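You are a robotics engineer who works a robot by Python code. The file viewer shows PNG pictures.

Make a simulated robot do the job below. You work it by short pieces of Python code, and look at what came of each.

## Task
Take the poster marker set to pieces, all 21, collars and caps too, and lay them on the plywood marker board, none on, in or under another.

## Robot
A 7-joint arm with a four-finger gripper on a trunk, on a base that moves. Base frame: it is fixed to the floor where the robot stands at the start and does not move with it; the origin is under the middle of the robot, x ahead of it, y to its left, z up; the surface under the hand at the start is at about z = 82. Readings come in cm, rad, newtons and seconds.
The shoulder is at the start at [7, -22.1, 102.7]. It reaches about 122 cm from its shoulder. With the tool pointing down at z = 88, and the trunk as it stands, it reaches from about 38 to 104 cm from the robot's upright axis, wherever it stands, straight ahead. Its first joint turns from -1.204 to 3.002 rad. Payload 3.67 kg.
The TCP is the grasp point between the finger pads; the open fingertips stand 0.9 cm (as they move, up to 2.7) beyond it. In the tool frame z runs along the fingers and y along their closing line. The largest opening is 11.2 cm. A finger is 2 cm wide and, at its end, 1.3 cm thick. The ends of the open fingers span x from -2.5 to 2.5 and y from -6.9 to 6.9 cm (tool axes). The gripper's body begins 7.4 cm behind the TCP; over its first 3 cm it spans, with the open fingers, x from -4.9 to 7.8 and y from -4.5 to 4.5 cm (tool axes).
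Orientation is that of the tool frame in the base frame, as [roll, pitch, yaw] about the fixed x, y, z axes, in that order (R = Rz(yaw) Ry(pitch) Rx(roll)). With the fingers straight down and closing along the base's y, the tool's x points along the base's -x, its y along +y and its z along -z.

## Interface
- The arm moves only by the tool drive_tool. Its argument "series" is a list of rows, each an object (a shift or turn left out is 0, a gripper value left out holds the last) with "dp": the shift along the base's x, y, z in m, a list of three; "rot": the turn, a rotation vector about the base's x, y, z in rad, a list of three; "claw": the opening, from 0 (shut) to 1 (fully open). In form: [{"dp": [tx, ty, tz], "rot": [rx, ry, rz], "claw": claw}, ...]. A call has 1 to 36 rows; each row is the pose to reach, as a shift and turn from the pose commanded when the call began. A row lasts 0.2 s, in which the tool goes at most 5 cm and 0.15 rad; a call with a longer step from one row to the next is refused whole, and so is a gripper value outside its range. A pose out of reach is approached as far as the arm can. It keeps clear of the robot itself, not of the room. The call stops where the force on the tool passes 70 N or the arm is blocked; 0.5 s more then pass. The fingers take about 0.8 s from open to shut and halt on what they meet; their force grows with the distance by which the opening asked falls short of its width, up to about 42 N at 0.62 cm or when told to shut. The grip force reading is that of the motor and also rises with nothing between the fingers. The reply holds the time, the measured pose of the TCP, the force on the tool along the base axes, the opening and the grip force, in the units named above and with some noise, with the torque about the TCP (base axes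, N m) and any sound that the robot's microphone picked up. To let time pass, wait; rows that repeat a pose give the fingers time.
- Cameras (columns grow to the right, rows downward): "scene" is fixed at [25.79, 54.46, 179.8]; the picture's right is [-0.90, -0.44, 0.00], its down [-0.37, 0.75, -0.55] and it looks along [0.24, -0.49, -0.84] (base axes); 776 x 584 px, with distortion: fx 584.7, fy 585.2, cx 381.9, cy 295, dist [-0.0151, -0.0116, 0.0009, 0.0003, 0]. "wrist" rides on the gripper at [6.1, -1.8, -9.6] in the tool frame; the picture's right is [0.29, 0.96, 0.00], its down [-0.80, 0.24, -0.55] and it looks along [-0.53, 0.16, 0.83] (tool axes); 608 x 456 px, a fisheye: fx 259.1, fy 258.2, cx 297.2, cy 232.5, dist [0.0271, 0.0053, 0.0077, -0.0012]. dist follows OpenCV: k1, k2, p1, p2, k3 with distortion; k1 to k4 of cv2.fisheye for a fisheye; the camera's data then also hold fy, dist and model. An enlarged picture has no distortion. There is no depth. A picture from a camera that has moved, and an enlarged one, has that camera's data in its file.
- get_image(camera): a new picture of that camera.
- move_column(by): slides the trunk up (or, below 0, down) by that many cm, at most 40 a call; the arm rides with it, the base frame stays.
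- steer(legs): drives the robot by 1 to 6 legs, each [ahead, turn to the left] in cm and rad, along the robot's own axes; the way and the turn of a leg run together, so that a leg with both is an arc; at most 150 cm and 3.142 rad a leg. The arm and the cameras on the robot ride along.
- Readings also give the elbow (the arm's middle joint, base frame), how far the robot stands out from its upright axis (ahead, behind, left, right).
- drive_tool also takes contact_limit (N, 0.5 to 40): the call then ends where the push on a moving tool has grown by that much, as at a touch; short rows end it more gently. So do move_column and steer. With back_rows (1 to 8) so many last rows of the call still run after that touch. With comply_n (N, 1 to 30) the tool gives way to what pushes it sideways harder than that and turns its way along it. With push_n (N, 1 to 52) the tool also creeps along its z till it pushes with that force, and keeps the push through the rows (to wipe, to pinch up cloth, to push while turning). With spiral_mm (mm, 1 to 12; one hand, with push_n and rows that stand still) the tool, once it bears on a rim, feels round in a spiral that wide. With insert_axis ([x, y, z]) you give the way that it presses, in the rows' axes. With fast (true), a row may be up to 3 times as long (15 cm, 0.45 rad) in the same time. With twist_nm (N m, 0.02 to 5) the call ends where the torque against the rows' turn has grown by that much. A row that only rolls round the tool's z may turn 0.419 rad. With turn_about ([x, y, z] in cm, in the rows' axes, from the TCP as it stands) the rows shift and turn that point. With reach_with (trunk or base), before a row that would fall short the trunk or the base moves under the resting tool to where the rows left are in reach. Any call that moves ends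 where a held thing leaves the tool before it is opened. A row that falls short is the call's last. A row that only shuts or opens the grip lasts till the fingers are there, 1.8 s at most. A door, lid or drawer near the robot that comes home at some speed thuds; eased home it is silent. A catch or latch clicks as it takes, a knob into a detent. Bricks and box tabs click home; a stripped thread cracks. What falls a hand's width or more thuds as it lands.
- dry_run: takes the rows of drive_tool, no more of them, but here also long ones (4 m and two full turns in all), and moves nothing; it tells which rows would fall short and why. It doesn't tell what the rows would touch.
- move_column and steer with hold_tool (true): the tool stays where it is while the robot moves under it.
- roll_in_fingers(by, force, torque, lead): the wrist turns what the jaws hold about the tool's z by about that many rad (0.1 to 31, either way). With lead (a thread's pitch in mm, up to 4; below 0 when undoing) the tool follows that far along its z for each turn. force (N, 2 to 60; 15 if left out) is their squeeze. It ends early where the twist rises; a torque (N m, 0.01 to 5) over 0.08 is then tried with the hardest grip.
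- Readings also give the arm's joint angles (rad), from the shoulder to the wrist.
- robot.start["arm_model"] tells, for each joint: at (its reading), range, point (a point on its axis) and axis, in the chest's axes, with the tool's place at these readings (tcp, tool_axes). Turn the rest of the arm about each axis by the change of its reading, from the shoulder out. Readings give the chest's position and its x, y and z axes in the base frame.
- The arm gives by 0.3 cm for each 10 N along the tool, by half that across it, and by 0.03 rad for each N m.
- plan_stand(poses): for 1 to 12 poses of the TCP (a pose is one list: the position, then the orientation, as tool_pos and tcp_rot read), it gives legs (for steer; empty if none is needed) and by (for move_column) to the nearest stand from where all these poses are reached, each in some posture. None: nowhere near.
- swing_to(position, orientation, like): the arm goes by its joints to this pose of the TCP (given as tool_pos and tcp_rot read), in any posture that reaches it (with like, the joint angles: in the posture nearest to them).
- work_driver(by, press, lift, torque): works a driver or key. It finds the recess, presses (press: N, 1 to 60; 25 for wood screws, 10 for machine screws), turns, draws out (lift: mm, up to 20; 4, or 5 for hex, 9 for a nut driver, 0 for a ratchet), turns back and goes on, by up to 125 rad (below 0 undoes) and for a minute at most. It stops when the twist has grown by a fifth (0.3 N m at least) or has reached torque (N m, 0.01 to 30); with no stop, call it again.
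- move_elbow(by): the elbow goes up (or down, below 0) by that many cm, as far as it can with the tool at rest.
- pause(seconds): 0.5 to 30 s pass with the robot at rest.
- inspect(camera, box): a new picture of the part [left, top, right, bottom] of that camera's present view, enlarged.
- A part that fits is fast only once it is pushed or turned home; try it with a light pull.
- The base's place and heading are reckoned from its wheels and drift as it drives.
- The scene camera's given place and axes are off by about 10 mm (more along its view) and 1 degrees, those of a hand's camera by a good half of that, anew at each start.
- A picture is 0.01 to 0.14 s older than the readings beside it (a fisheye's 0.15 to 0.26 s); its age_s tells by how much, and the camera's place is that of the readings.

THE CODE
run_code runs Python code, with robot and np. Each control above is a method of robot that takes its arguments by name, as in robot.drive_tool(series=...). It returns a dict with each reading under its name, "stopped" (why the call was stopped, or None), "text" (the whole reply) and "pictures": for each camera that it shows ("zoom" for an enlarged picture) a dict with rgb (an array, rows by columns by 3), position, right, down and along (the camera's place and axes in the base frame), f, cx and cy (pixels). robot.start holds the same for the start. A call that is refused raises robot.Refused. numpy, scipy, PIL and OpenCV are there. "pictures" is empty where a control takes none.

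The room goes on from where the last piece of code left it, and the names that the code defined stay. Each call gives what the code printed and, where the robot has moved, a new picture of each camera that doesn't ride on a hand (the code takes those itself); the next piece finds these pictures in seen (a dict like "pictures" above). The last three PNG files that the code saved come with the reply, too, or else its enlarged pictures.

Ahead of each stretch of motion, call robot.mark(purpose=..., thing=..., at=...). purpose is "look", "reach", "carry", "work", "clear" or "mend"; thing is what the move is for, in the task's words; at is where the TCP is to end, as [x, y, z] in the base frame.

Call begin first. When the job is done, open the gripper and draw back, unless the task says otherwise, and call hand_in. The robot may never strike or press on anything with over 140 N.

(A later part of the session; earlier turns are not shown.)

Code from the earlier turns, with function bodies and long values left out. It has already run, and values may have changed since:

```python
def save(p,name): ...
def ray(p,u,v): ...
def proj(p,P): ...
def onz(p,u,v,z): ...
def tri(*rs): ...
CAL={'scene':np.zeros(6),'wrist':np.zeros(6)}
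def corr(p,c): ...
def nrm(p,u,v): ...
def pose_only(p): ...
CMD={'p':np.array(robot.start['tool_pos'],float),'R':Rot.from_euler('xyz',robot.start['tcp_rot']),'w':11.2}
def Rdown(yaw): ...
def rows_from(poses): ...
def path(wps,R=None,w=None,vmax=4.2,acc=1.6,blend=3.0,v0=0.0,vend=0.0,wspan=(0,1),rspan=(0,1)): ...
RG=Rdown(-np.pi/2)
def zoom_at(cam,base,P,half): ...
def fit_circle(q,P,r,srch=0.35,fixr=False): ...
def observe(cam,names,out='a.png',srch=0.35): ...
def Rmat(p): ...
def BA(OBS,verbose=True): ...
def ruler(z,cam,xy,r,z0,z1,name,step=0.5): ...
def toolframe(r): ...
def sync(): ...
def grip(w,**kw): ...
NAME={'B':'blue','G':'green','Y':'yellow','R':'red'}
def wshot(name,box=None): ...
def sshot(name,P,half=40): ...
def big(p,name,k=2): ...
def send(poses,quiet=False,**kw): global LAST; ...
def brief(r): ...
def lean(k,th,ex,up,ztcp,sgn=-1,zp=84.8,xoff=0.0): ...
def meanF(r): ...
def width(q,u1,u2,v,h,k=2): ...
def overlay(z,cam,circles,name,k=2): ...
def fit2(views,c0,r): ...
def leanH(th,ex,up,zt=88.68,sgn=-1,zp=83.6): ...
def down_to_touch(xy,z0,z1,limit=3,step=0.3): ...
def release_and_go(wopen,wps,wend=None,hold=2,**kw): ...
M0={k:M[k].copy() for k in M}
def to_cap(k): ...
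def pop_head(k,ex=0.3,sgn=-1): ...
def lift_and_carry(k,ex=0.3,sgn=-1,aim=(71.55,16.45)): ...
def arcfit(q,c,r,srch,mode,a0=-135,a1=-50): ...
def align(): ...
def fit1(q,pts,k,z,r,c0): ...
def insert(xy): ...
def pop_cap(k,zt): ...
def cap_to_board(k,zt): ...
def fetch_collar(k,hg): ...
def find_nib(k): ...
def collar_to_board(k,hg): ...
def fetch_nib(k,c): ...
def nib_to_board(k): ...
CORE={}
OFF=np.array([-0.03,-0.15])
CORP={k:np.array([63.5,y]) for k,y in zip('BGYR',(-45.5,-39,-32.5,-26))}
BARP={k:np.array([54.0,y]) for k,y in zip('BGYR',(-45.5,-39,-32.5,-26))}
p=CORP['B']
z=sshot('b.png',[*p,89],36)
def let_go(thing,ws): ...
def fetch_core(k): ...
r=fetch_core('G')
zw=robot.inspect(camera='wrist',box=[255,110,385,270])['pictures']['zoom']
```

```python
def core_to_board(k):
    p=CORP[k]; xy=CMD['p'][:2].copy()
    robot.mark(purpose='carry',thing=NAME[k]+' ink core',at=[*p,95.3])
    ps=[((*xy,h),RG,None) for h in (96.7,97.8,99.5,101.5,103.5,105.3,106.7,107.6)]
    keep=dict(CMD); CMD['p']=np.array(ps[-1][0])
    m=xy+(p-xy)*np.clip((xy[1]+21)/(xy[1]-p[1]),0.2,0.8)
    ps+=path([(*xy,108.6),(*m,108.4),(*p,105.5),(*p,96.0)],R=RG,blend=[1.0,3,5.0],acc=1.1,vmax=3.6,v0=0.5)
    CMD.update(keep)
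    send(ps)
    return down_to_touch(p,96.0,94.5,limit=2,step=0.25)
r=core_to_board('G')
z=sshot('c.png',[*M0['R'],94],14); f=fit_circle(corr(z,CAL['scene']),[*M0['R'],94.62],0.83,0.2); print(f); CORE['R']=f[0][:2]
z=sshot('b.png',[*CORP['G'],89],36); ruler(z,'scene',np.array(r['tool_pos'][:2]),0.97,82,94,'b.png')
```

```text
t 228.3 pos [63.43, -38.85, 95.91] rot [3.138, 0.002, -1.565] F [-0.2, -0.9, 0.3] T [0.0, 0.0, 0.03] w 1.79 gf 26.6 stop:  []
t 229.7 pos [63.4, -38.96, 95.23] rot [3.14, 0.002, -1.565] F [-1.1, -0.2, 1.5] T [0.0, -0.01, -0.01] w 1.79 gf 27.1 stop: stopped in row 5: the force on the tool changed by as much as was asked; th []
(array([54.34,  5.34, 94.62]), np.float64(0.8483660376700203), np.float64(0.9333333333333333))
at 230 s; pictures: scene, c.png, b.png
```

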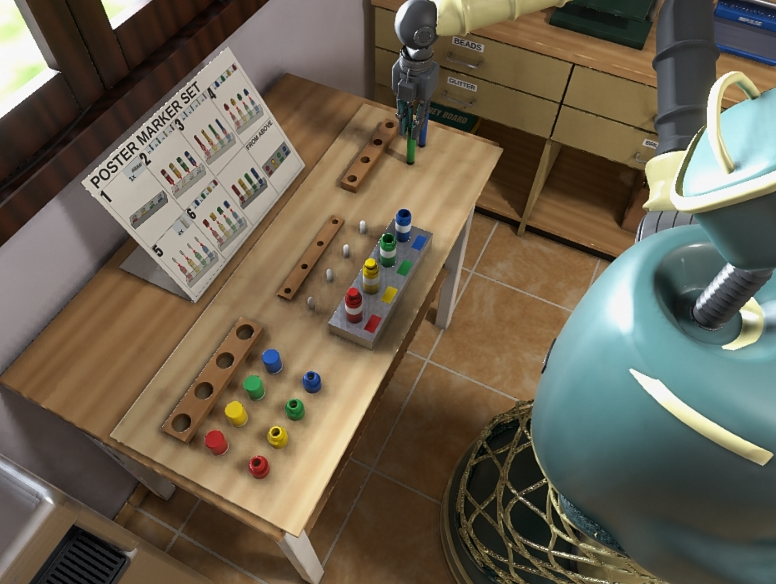

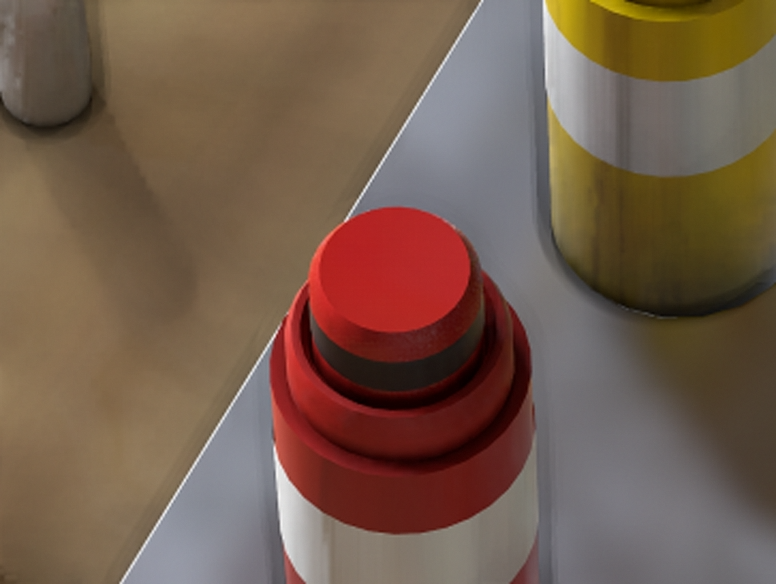

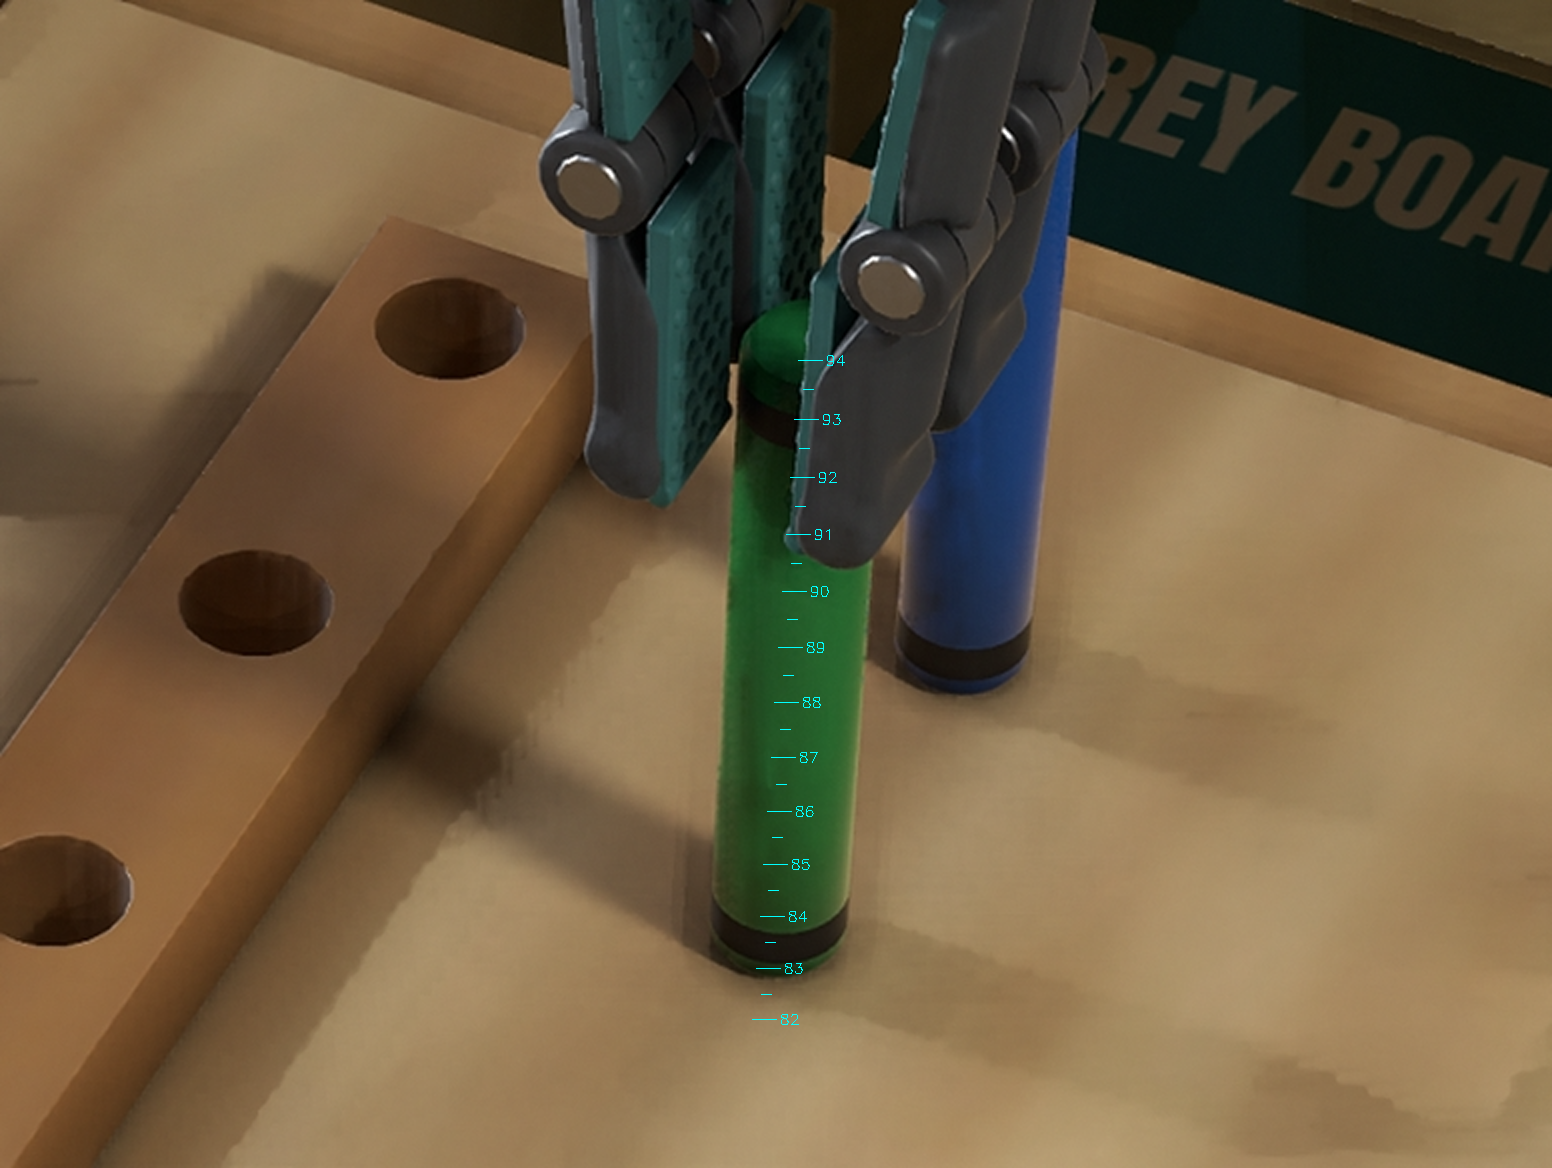

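```python
let_go('green ink core',(1.9,2.4,3.2))
OFF=np.array([0.0,-0.14])
r=fetch_core('Y')
zw=robot.inspect(camera='wrist',box=[255,110,385,270])['pictures']['zoom']; save(zw,'a.png')
assert 1.65<r['gripper_width']<1.98
r=core_to_board('Y')
z=sshot('b.png',[*CORP['Y'],89],44)
```

```text
t 234.3 pos [54.33, -1.73, 96.2] rot [3.138, 0.003, -1.565] F [0.1, 0.0, -1.2] T [0.02, 0.0, -0.05] w 3.18 gf 0.1 stop:  []
t 236.1 pos [54.41, -1.54, 96.32] rot [3.138, 0.005, -1.565] F [-0.7, -0.3, 0.3] T [-0.06, -0.01, -0.01] w 1.79 gf 24.3 stop:  ['mean force: [-0.04, 0.21, 0.12]']
t 241.5 pos [63.49, -32.21, 95.98] rot [3.138, 0.002, -1.565] F [0.4, 0.0, 0.3] T [-0.02, -0.02, -0.01] w 1.79 gf 24.3 stop:  []
t 243.0 pos [63.51, -32.26, 95.22] rot [3.139, 0.0, -1.566] F [0.5, -1.0, 0.9] T [-0.06, -0.02, 0.0] w 1.79 gf 24.7 stop: stopped in row 5: the force on the tool changed by as much as was asked; th []
at 243 s; pictures: scene, a.png, b.png
```

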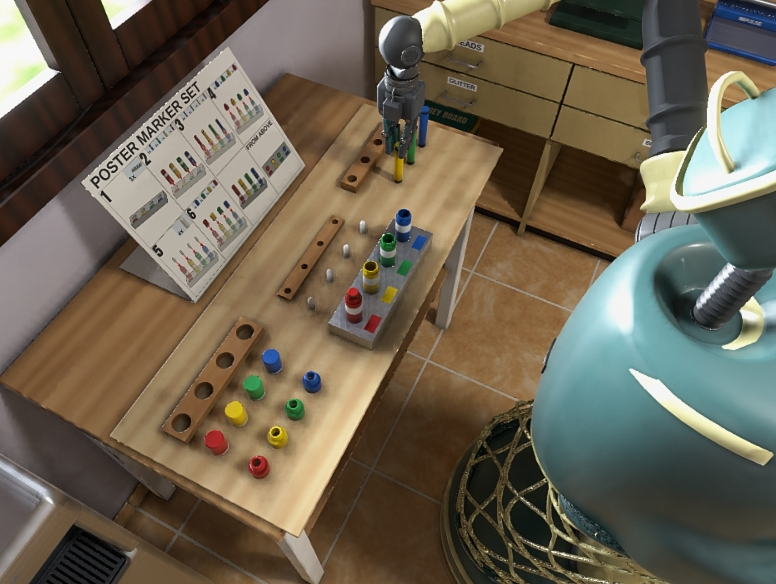

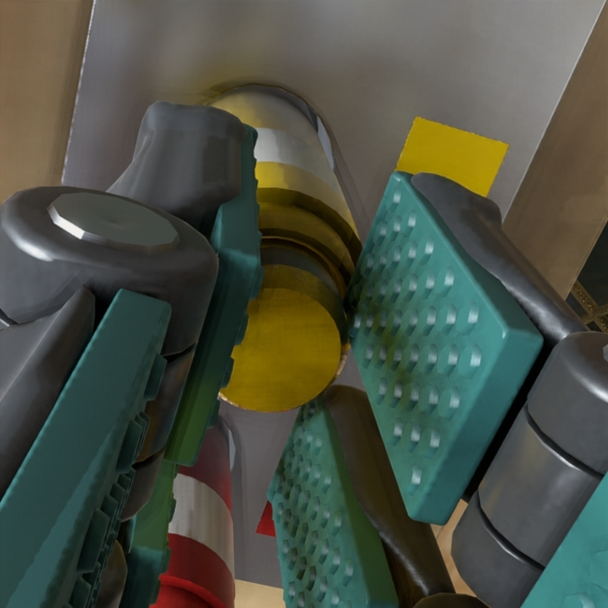

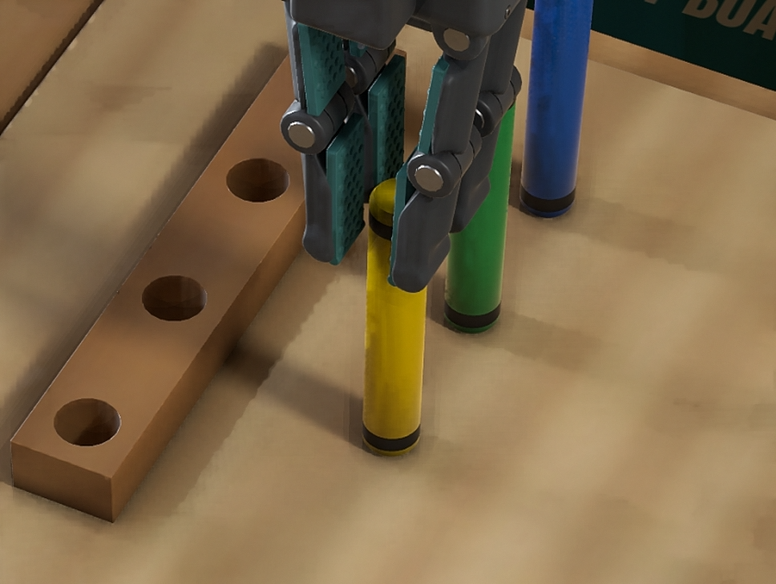

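```python
let_go('yellow ink core',(1.9,2.4,3.2))
OFF=np.array([0.0,-0.2])
r=fetch_core('R')
zw=robot.inspect(camera='wrist',box=[255,110,385,270])['pictures']['zoom']; save(zw,'a.png')
assert 1.65<r['gripper_width']<1.98
r=core_to_board('R')
z=sshot('b.png',[*CORP['R'],89],48)
BAR={}
for k in 'BGYR':
    z=sshot('c.png',[*M0[k],93],14); f=fit_circle(corr(z,CAL['scene']),[*M0[k],93.43],1.08,0.15); print(k,f)
    BAR[k]=f[0][:2] if f is not None and f[2]>0.6 else M0[k]
```

```text
t 247.6 pos [54.23, 5.47, 96.28] rot [3.137, 0.0, -1.566] F [-0.4, 0.4, 0.8] T [0.04, 0.04, -0.02] w 3.19 gf 0.0 stop:  []
t 248.9 pos [54.25, 5.47, 96.26] rot [3.137, 0.001, -1.566] F [-0.3, -0.8, 0.9] T [-0.03, -0.04, 0.02] w 1.81 gf 26.9 stop:  ['mean force: [-0.2, -0.09, 0.28]']
t 254.0 pos [63.63, -25.77, 96.08] rot [3.137, 0.001, -1.566] F [0.6, -0.2, -0.6] T [-0.01, -0.02, -0.01] w 1.81 gf 26.7 stop:  []
t 255.5 pos [63.4, -25.83, 95.29] rot [3.137, 0.001, -1.566] F [-0.1, -0.9, 2.1] T [-0.04, -0.01, 0.01] w 1.81 gf 27.3 stop: stopped in row 5: the force on the tool changed by as much as was asked; th []
B (array([ 54.43, -15.73,  93.43]), np.float64(1.1603107775454986), np.float64(0.8))
G (array([54.38, -8.78, 93.43]), np.float64(1.1072311308958158), np.float64(0.9))
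Y (array([54.46, -1.67, 93.43]), np.float64(1.1114000100459607), np.float64(0.7777777777777778))
R (array([54.33,  5.32, 93.43]), np.float64(1.1067488353235333), np.float64(0.9222222222222223))
at 256 s; pictures: scene, a.png, b.png, c.png
```

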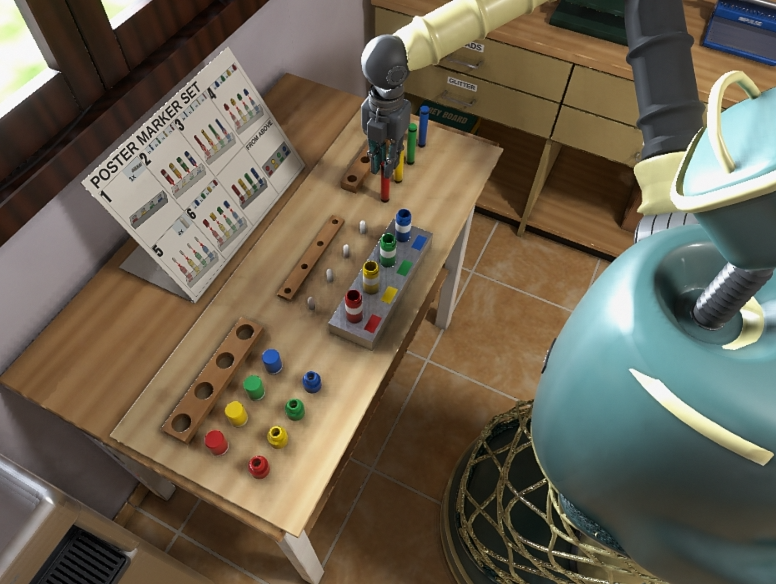

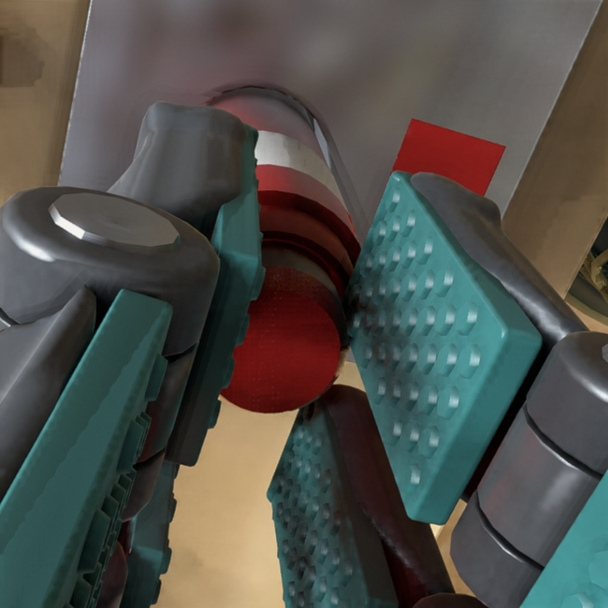

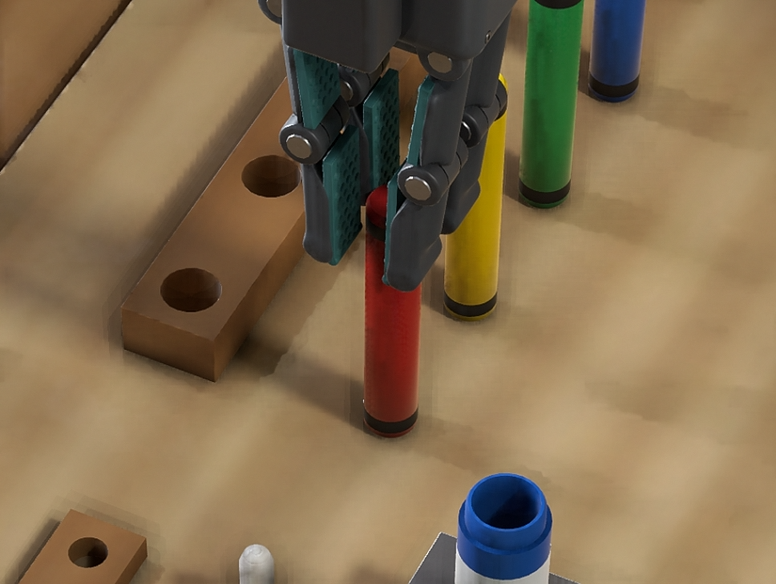

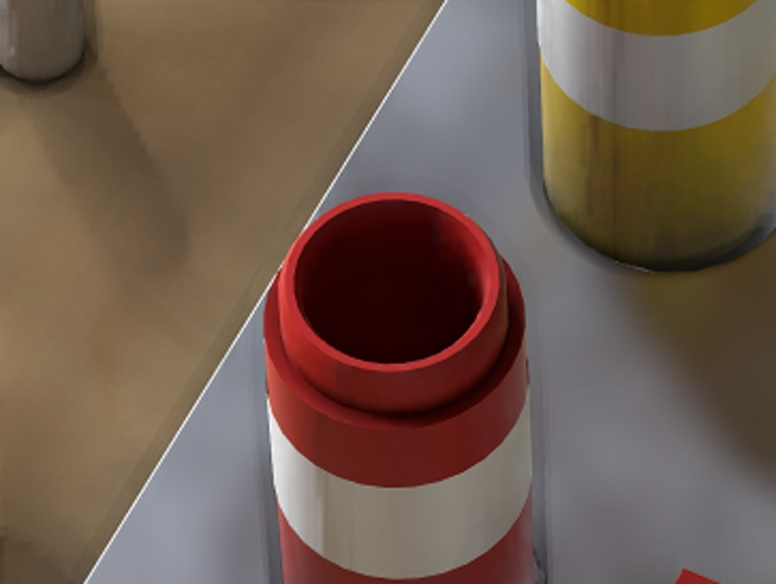

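```python
let_go('red ink core',(1.9,2.4,3.2))
OFF=np.array([0.04,-0.25])
def fetch_barrel(k,zc=99.5):
    g=BAR[k]+OFF
    robot.mark(purpose='reach',thing=NAME[k]+' barrel',at=[*g,92.3])
    send(path([(*CMD['p'][:2],zc),(*g,zc),(*g,92.3)],R=RG,w=4.6,wspan=(0.1,1),blend=[2.0,2.4],acc=1.4))
    return grip(2.35)
def barrel_to_board(k,z0):
    p=BARP[k]
    robot.mark(purpose='carry',thing=NAME[k]+' barrel',at=[*p,91.6])
    send(path([(*CMD['p'][:2],98.3),(*p,98.0),(*p,z0)],R=RG,blend=[1.6,3.5],acc=1.2,vmax=3.8))
    return down_to_touch(p,z0,90.7,limit=3,step=0.3)
r=fetch_barrel('B',100.0)
zw=robot.inspect(camera='wrist',box=[255,110,385,270])['pictures']['zoom']; save(zw,'a.png')
assert 2.6<r['gripper_width']<3.05
r=barrel_to_board('B',92.6)
z=sshot('b.png',[58,-38,88],60)
```

```text
t 258.9 pos [54.33, -15.71, 92.26] rot [3.136, 0.003, -1.566] F [-0.6, 0.0, -0.1] T [0.0, 0.01, -0.01] w 4.61 gf 0.0 stop:  []
t 259.6 pos [54.4, -15.74, 92.37] rot [3.138, 0.002, -1.566] F [0.6, -2.6, 1.4] T [-0.07, -0.04, -0.01] w 2.78 gf 24.4 stop:  ['mean force: [0.53, -0.63, 0.27]']
t 263.0 pos [53.75, -45.29, 92.59] rot [3.136, 0.003, -1.566] F [-0.1, -0.5, 0.3] T [0.0, -0.03, 0.0] w 2.78 gf 23.6 stop:  []
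t 264.4 pos [53.94, -45.46, 91.74] rot [3.136, 0.003, -1.566] F [-0.1, -0.3, -0.1] T [0.0, 0.02, -0.01] w 2.78 gf 23.1 stop: stopped in row 5: the force on the tool changed by as much as was asked; th []
at 264 s; pictures: scene, a.png, b.png
```

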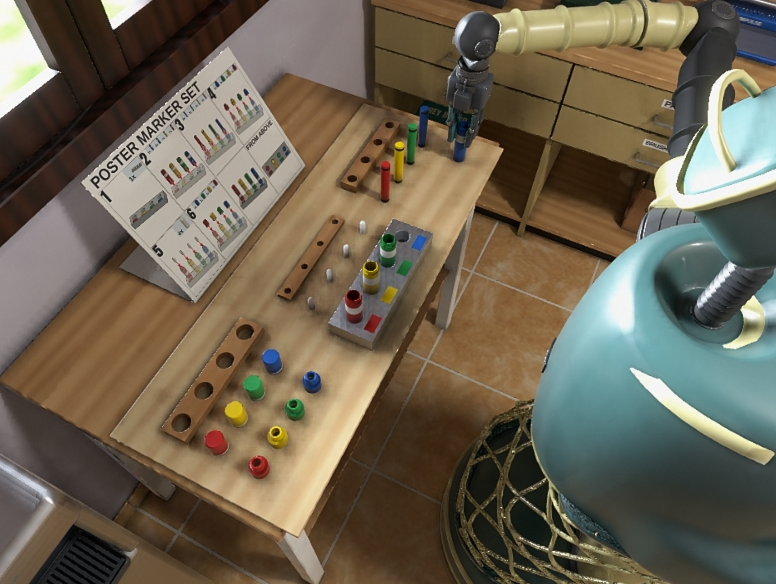

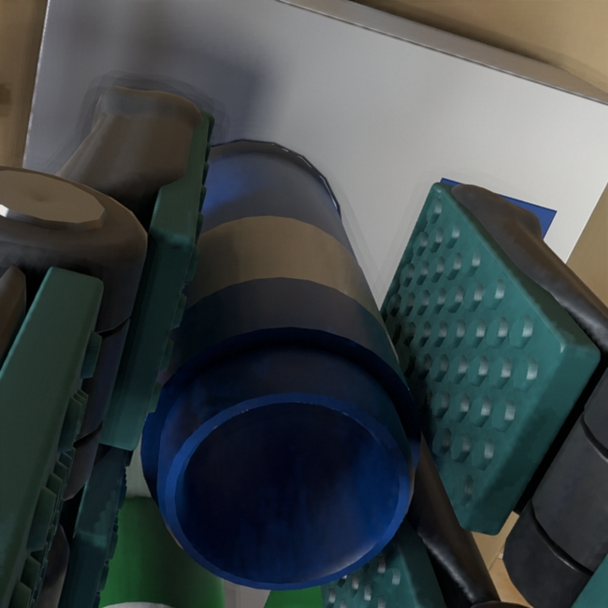

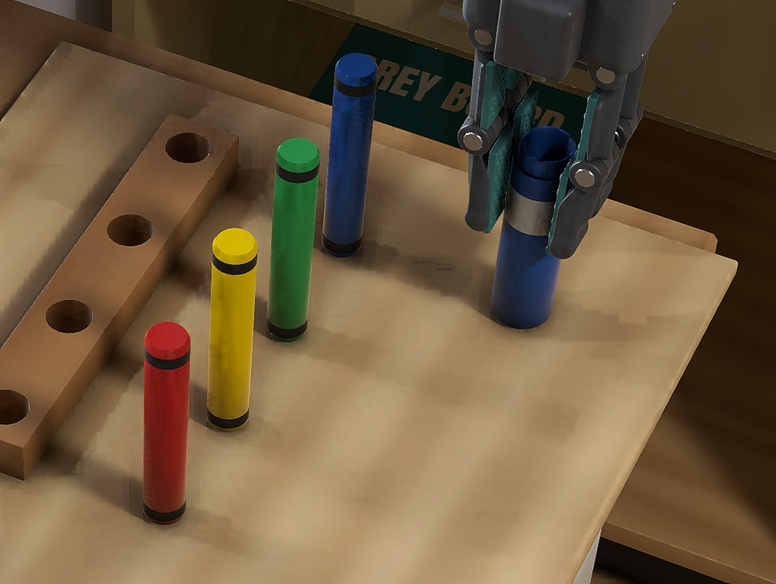

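```python
let_go('blue barrel',(3.1,3.8,4.6))
r=fetch_barrel('G',98.3)
assert 2.6<r['gripper_width']<3.05
r=barrel_to_board('G',92.4)
z=sshot('b.png',[58,-38,88],60)
```

```text
t 268.8 pos [54.47, -8.77, 92.22] rot [3.136, 0.002, -1.566] F [0.2, 0.3, -0.8] T [-0.01, -0.02, -0.01] w 4.58 gf 0.1 stop:  []
t 269.6 pos [54.45, -8.77, 92.21] rot [3.136, 0.003, -1.566] F [0.0, 0.0, -0.1] T [-0.03, -0.02, 0.01] w 2.82 gf 25.0 stop:  ['mean force: [-0.16, 0.06, 0.32]']
t 273.2 pos [53.89, -38.85, 92.3] rot [3.136, 0.003, -1.566] F [-0.4, -0.3, -0.8] T [-0.01, -0.03, -0.01] w 2.82 gf 25.0 stop:  []
t 274.5 pos [53.94, -38.8, 91.8] rot [3.136, 0.003, -1.566] F [0.0, 0.2, 1.3] T [-0.05, 0.01, -0.01] w 2.82 gf 24.8 stop: stopped in row 4: the force on the tool changed by as much as was asked; th []
at 274 s; pictures: scene, b.png
```

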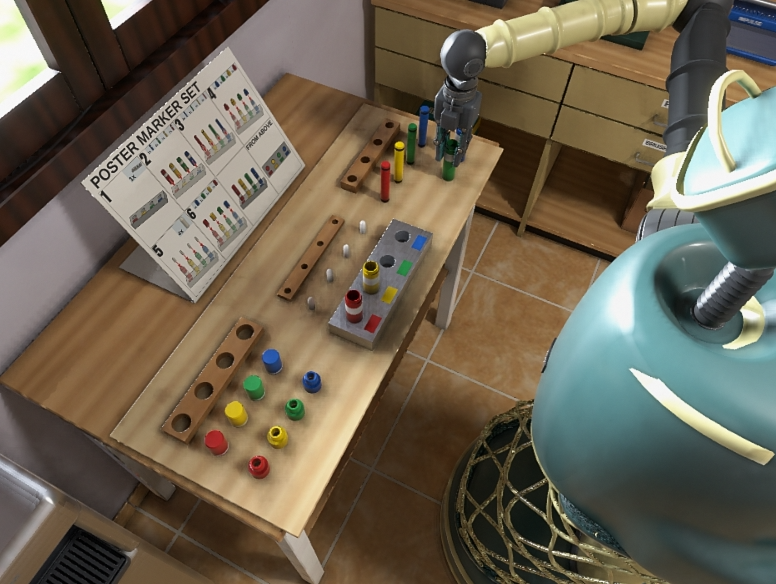

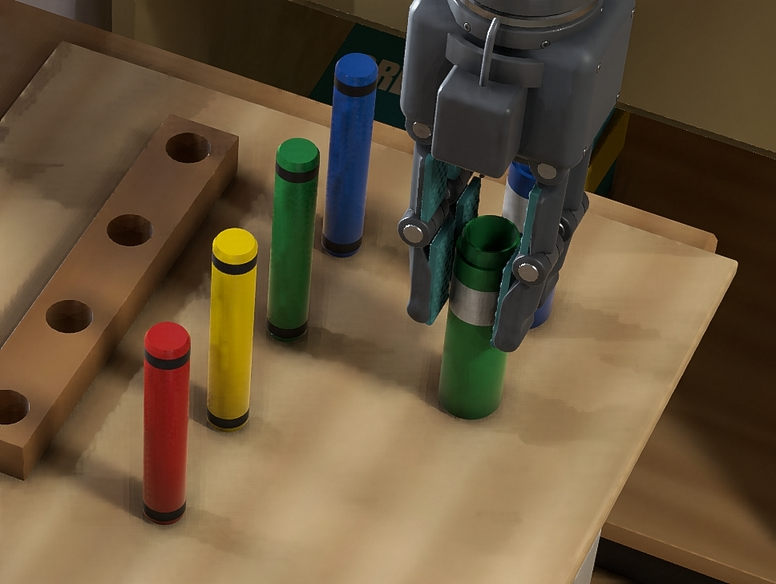

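```python
let_go('green barrel',(3.1,3.8,4.6))
r=fetch_barrel('Y',98.3)
assert 2.6<r['gripper_width']<3.05
r=barrel_to_board('Y',92.4)
z=sshot('b.png',[58,-35,88],60)
```

```text
t 279.1 pos [54.42, -1.79, 92.36] rot [3.136, 0.003, -1.566] F [0.1, -1.3, 0.0] T [-0.05, 0.02, -0.02] w 4.65 gf 0.0 stop:  []
t 279.6 pos [54.44, -1.84, 92.36] rot [3.135, 0.003, -1.567] F [-0.1, 0.9, 1.7] T [0.0, -0.07, -0.03] w 2.81 gf 16.3 stop:  ['mean force: [0.06, -0.39, 0.49]']
t 283.0 pos [53.94, -32.41, 92.42] rot [3.135, 0.003, -1.567] F [0.4, 0.3, -0.4] T [0.01, 0.02, 0.01] w 2.76 gf 23.6 stop:  []
t 284.3 pos [54.0, -32.44, 91.71] rot [3.137, 0.009, -1.568] F [-0.1, 0.2, 0.7] T [0.04, 0.02, 0.01] w 2.76 gf 23.8 stop: stopped in row 4: the force on the tool changed by as much as was asked; th []
at 284 s; pictures: scene, b.png
```

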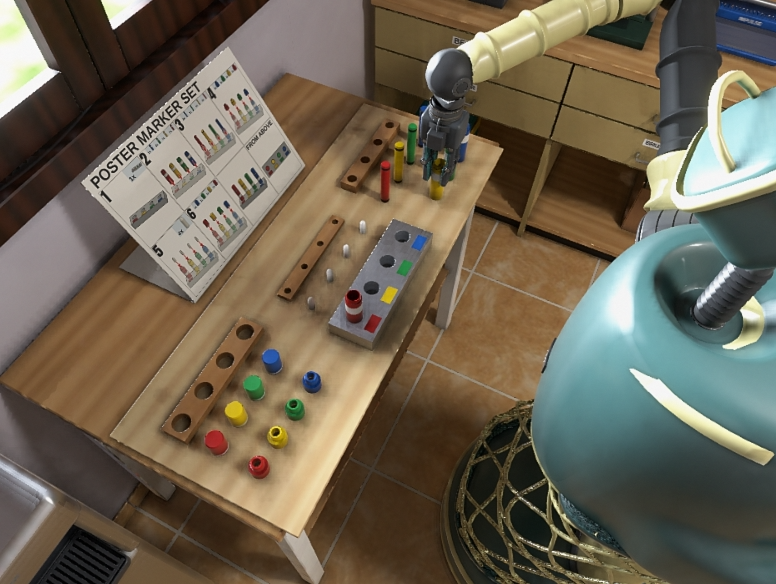

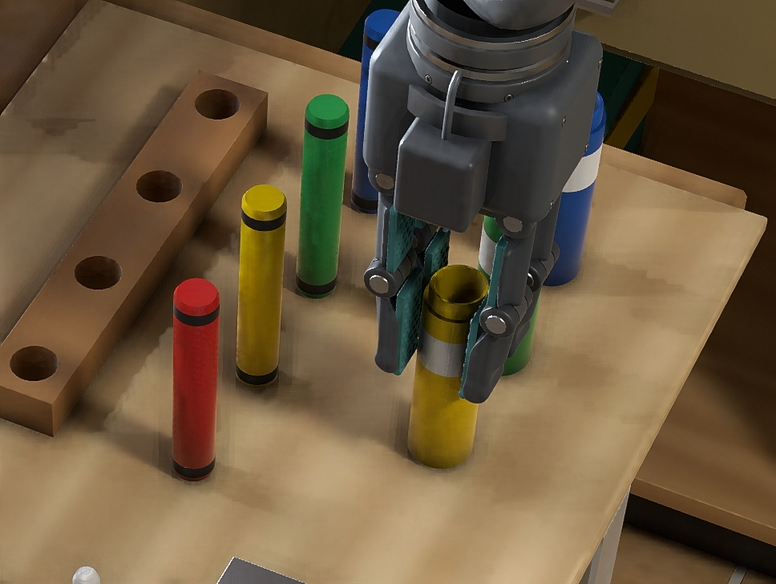

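```python
let_go('yellow barrel',(3.1,3.8,4.6))
r=fetch_barrel('R',98.3)
assert 2.6<r['gripper_width']<3.05
r=barrel_to_board('R',92.4)
z=sshot('b.png',[58,-30,88],60)
```

```text
t 289.7 pos [54.27, 5.36, 92.22] rot [3.137, 0.001, -1.568] F [0.0, 0.7, 0.4] T [-0.04, 0.0, 0.01] w 4.62 gf 0.1 stop:  []
t 291.3 pos [54.28, 5.31, 92.21] rot [3.136, 0.001, -1.568] F [-0.6, 0.5, 0.3] T [0.0, 0.03, -0.03] w 2.85 gf 24.2 stop:  ['mean force: [-0.03, 0.06, 0.36]']
t 294.8 pos [53.83, -25.71, 92.5] rot [3.137, 0.001, -1.568] F [-0.7, -0.4, -0.2] T [-0.01, 0.01, -0.02] w 2.85 gf 24.3 stop:  []
t 296.2 pos [53.9, -25.89, 91.71] rot [3.137, 0.001, -1.568] F [0.6, 0.8, 1.7] T [0.02, -0.01, -0.01] w 2.85 gf 24.5 stop: stopped in row 4: the force on the tool changed by as much as was asked; th []
at 296 s; pictures: scene, b.png
```

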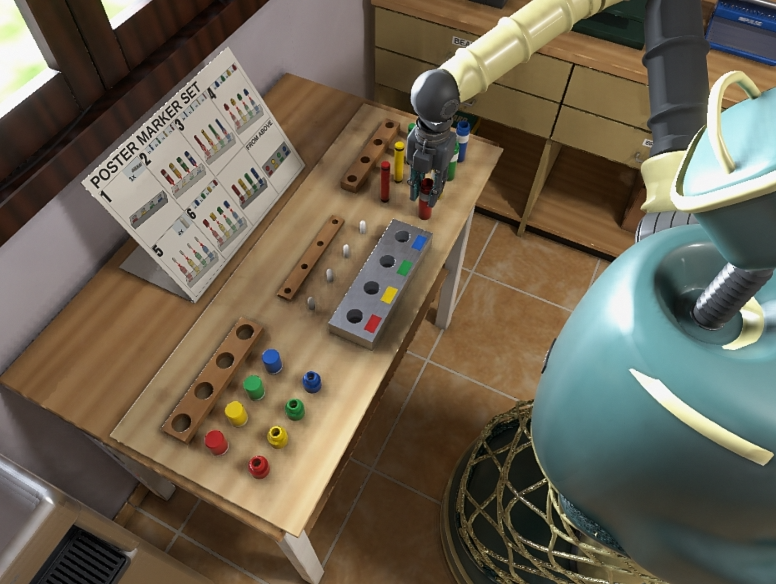

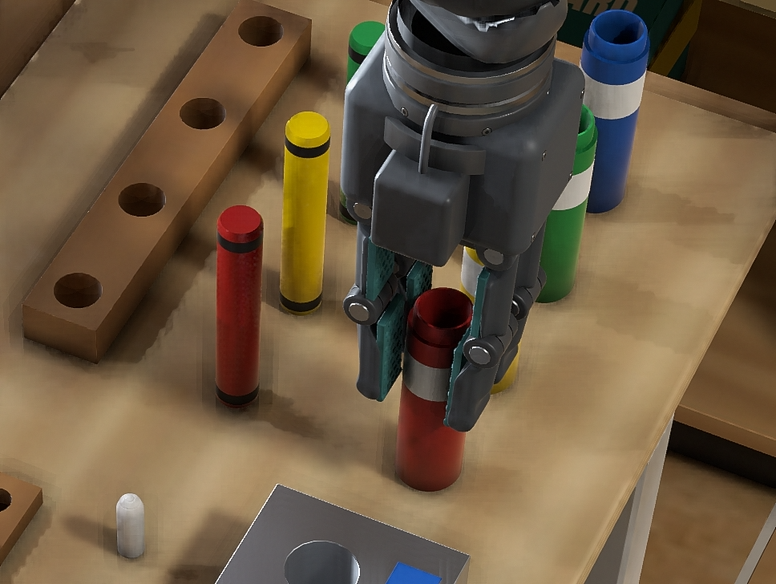

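```python
let_go('red barrel',(3.1,3.8,4.6))
robot.mark(purpose='clear',thing='red barrel',at=[54,-26,120])
r=send(path([(*CMD['p'][:2],120.0)],R=RG,w=11.2,wspan=(0.35,1),acc=1.2))
r=robot.pause(seconds=1.0); print(r['text'])
big(robot.inspect(camera='scene',box=[330,95,500,235])['pictures']['zoom'],'a.png',1)
big(robot.inspect(camera='scene',box=[270,200,450,360])['pictures']['zoom'],'b.png',1)
big(robot.inspect(camera='scene',box=[155,310,355,495])['pictures']['zoom'],'c.png',1)
```

```text
t 299.9 pos [54.1, -25.76, 119.88] rot [3.141, 0.006, -1.568] F [0.9, 0.3, 0.6] T [0.01, 0.01, -0.01] w 11.21 gf 0.1 stop:  []
time: 300.9
tool_pos: [54.1, -25.73, 119.87]
tcp_rot: [3.141, 0.004, -1.568]
contact_force: [0.2, 0.2, 0.5]
mean force: [0.01, 0.03, -0.2]
wrist_torque: [0.01, -0.01, -0.01]
gripper_width: 11.21
grip_force: 0.0
joint angles: [2.737, 0.904, 0.969, 1.976, -0.827, -1.688, -0.674]
elbow: [22.14, -61.24, 134.04]
trunk travel left (down, up): [-47.8, 36.2]
robot x, y, heading: [0.2, 0.24, 0.001]
stands out: [61.9, 28.0, 30.0, 70.7]
chest position: [0.09, 0.02, 103.07]
chest axes: [[1.0, 0.0, -0.0001], [0.0, 1.0, 0.0005], [0.0001, -0.0005, 1.0]]
at 301 s; pictures: scene, a.png, b.png, c.png
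```

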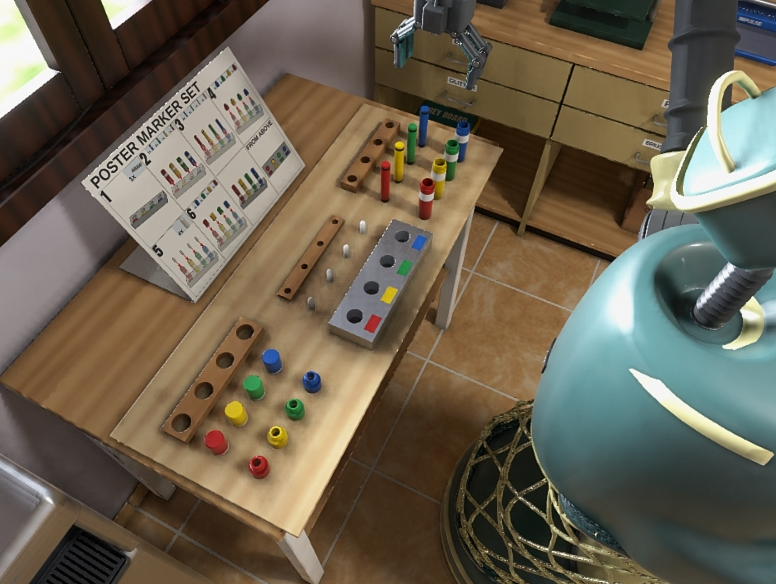

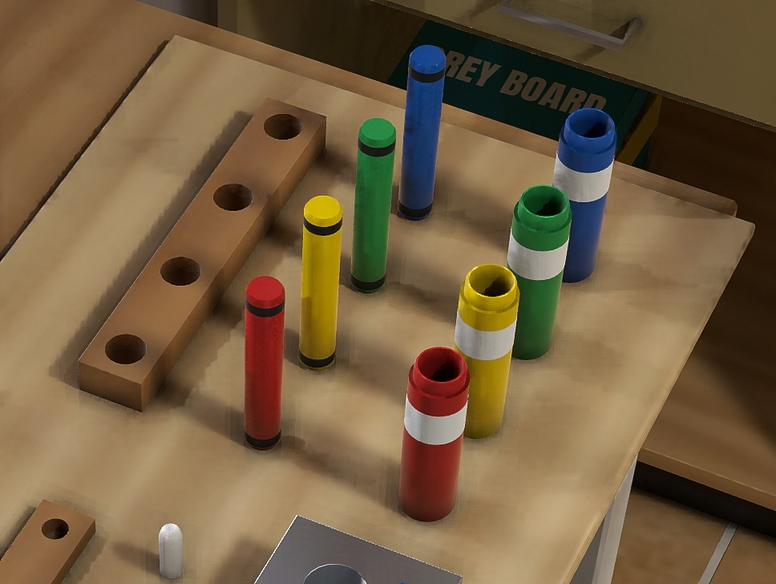

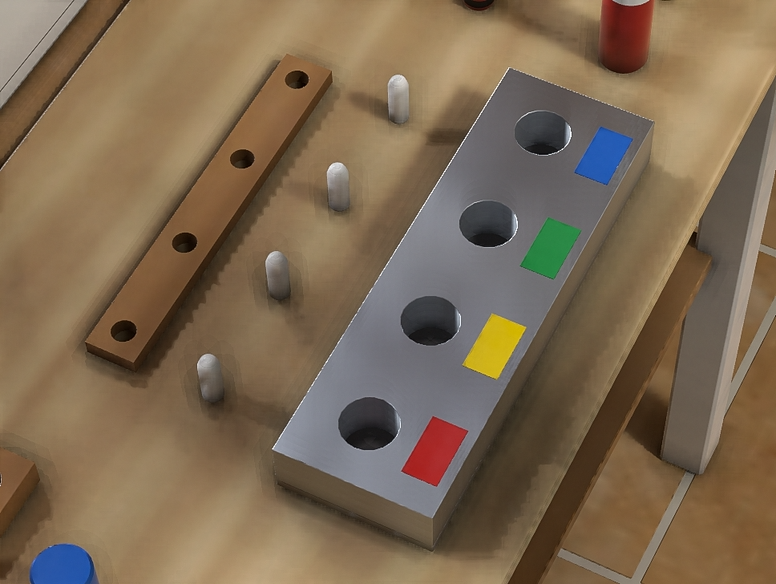

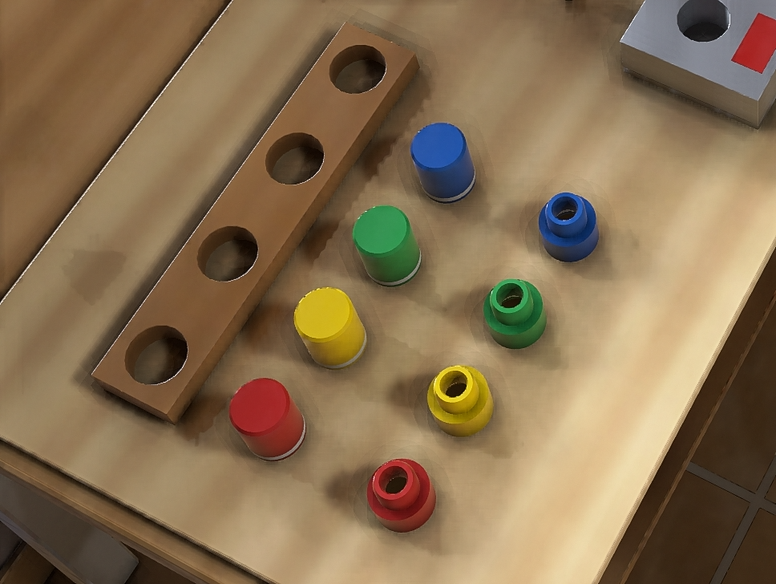

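Request:
hand_in()

```text
Handed in.
```

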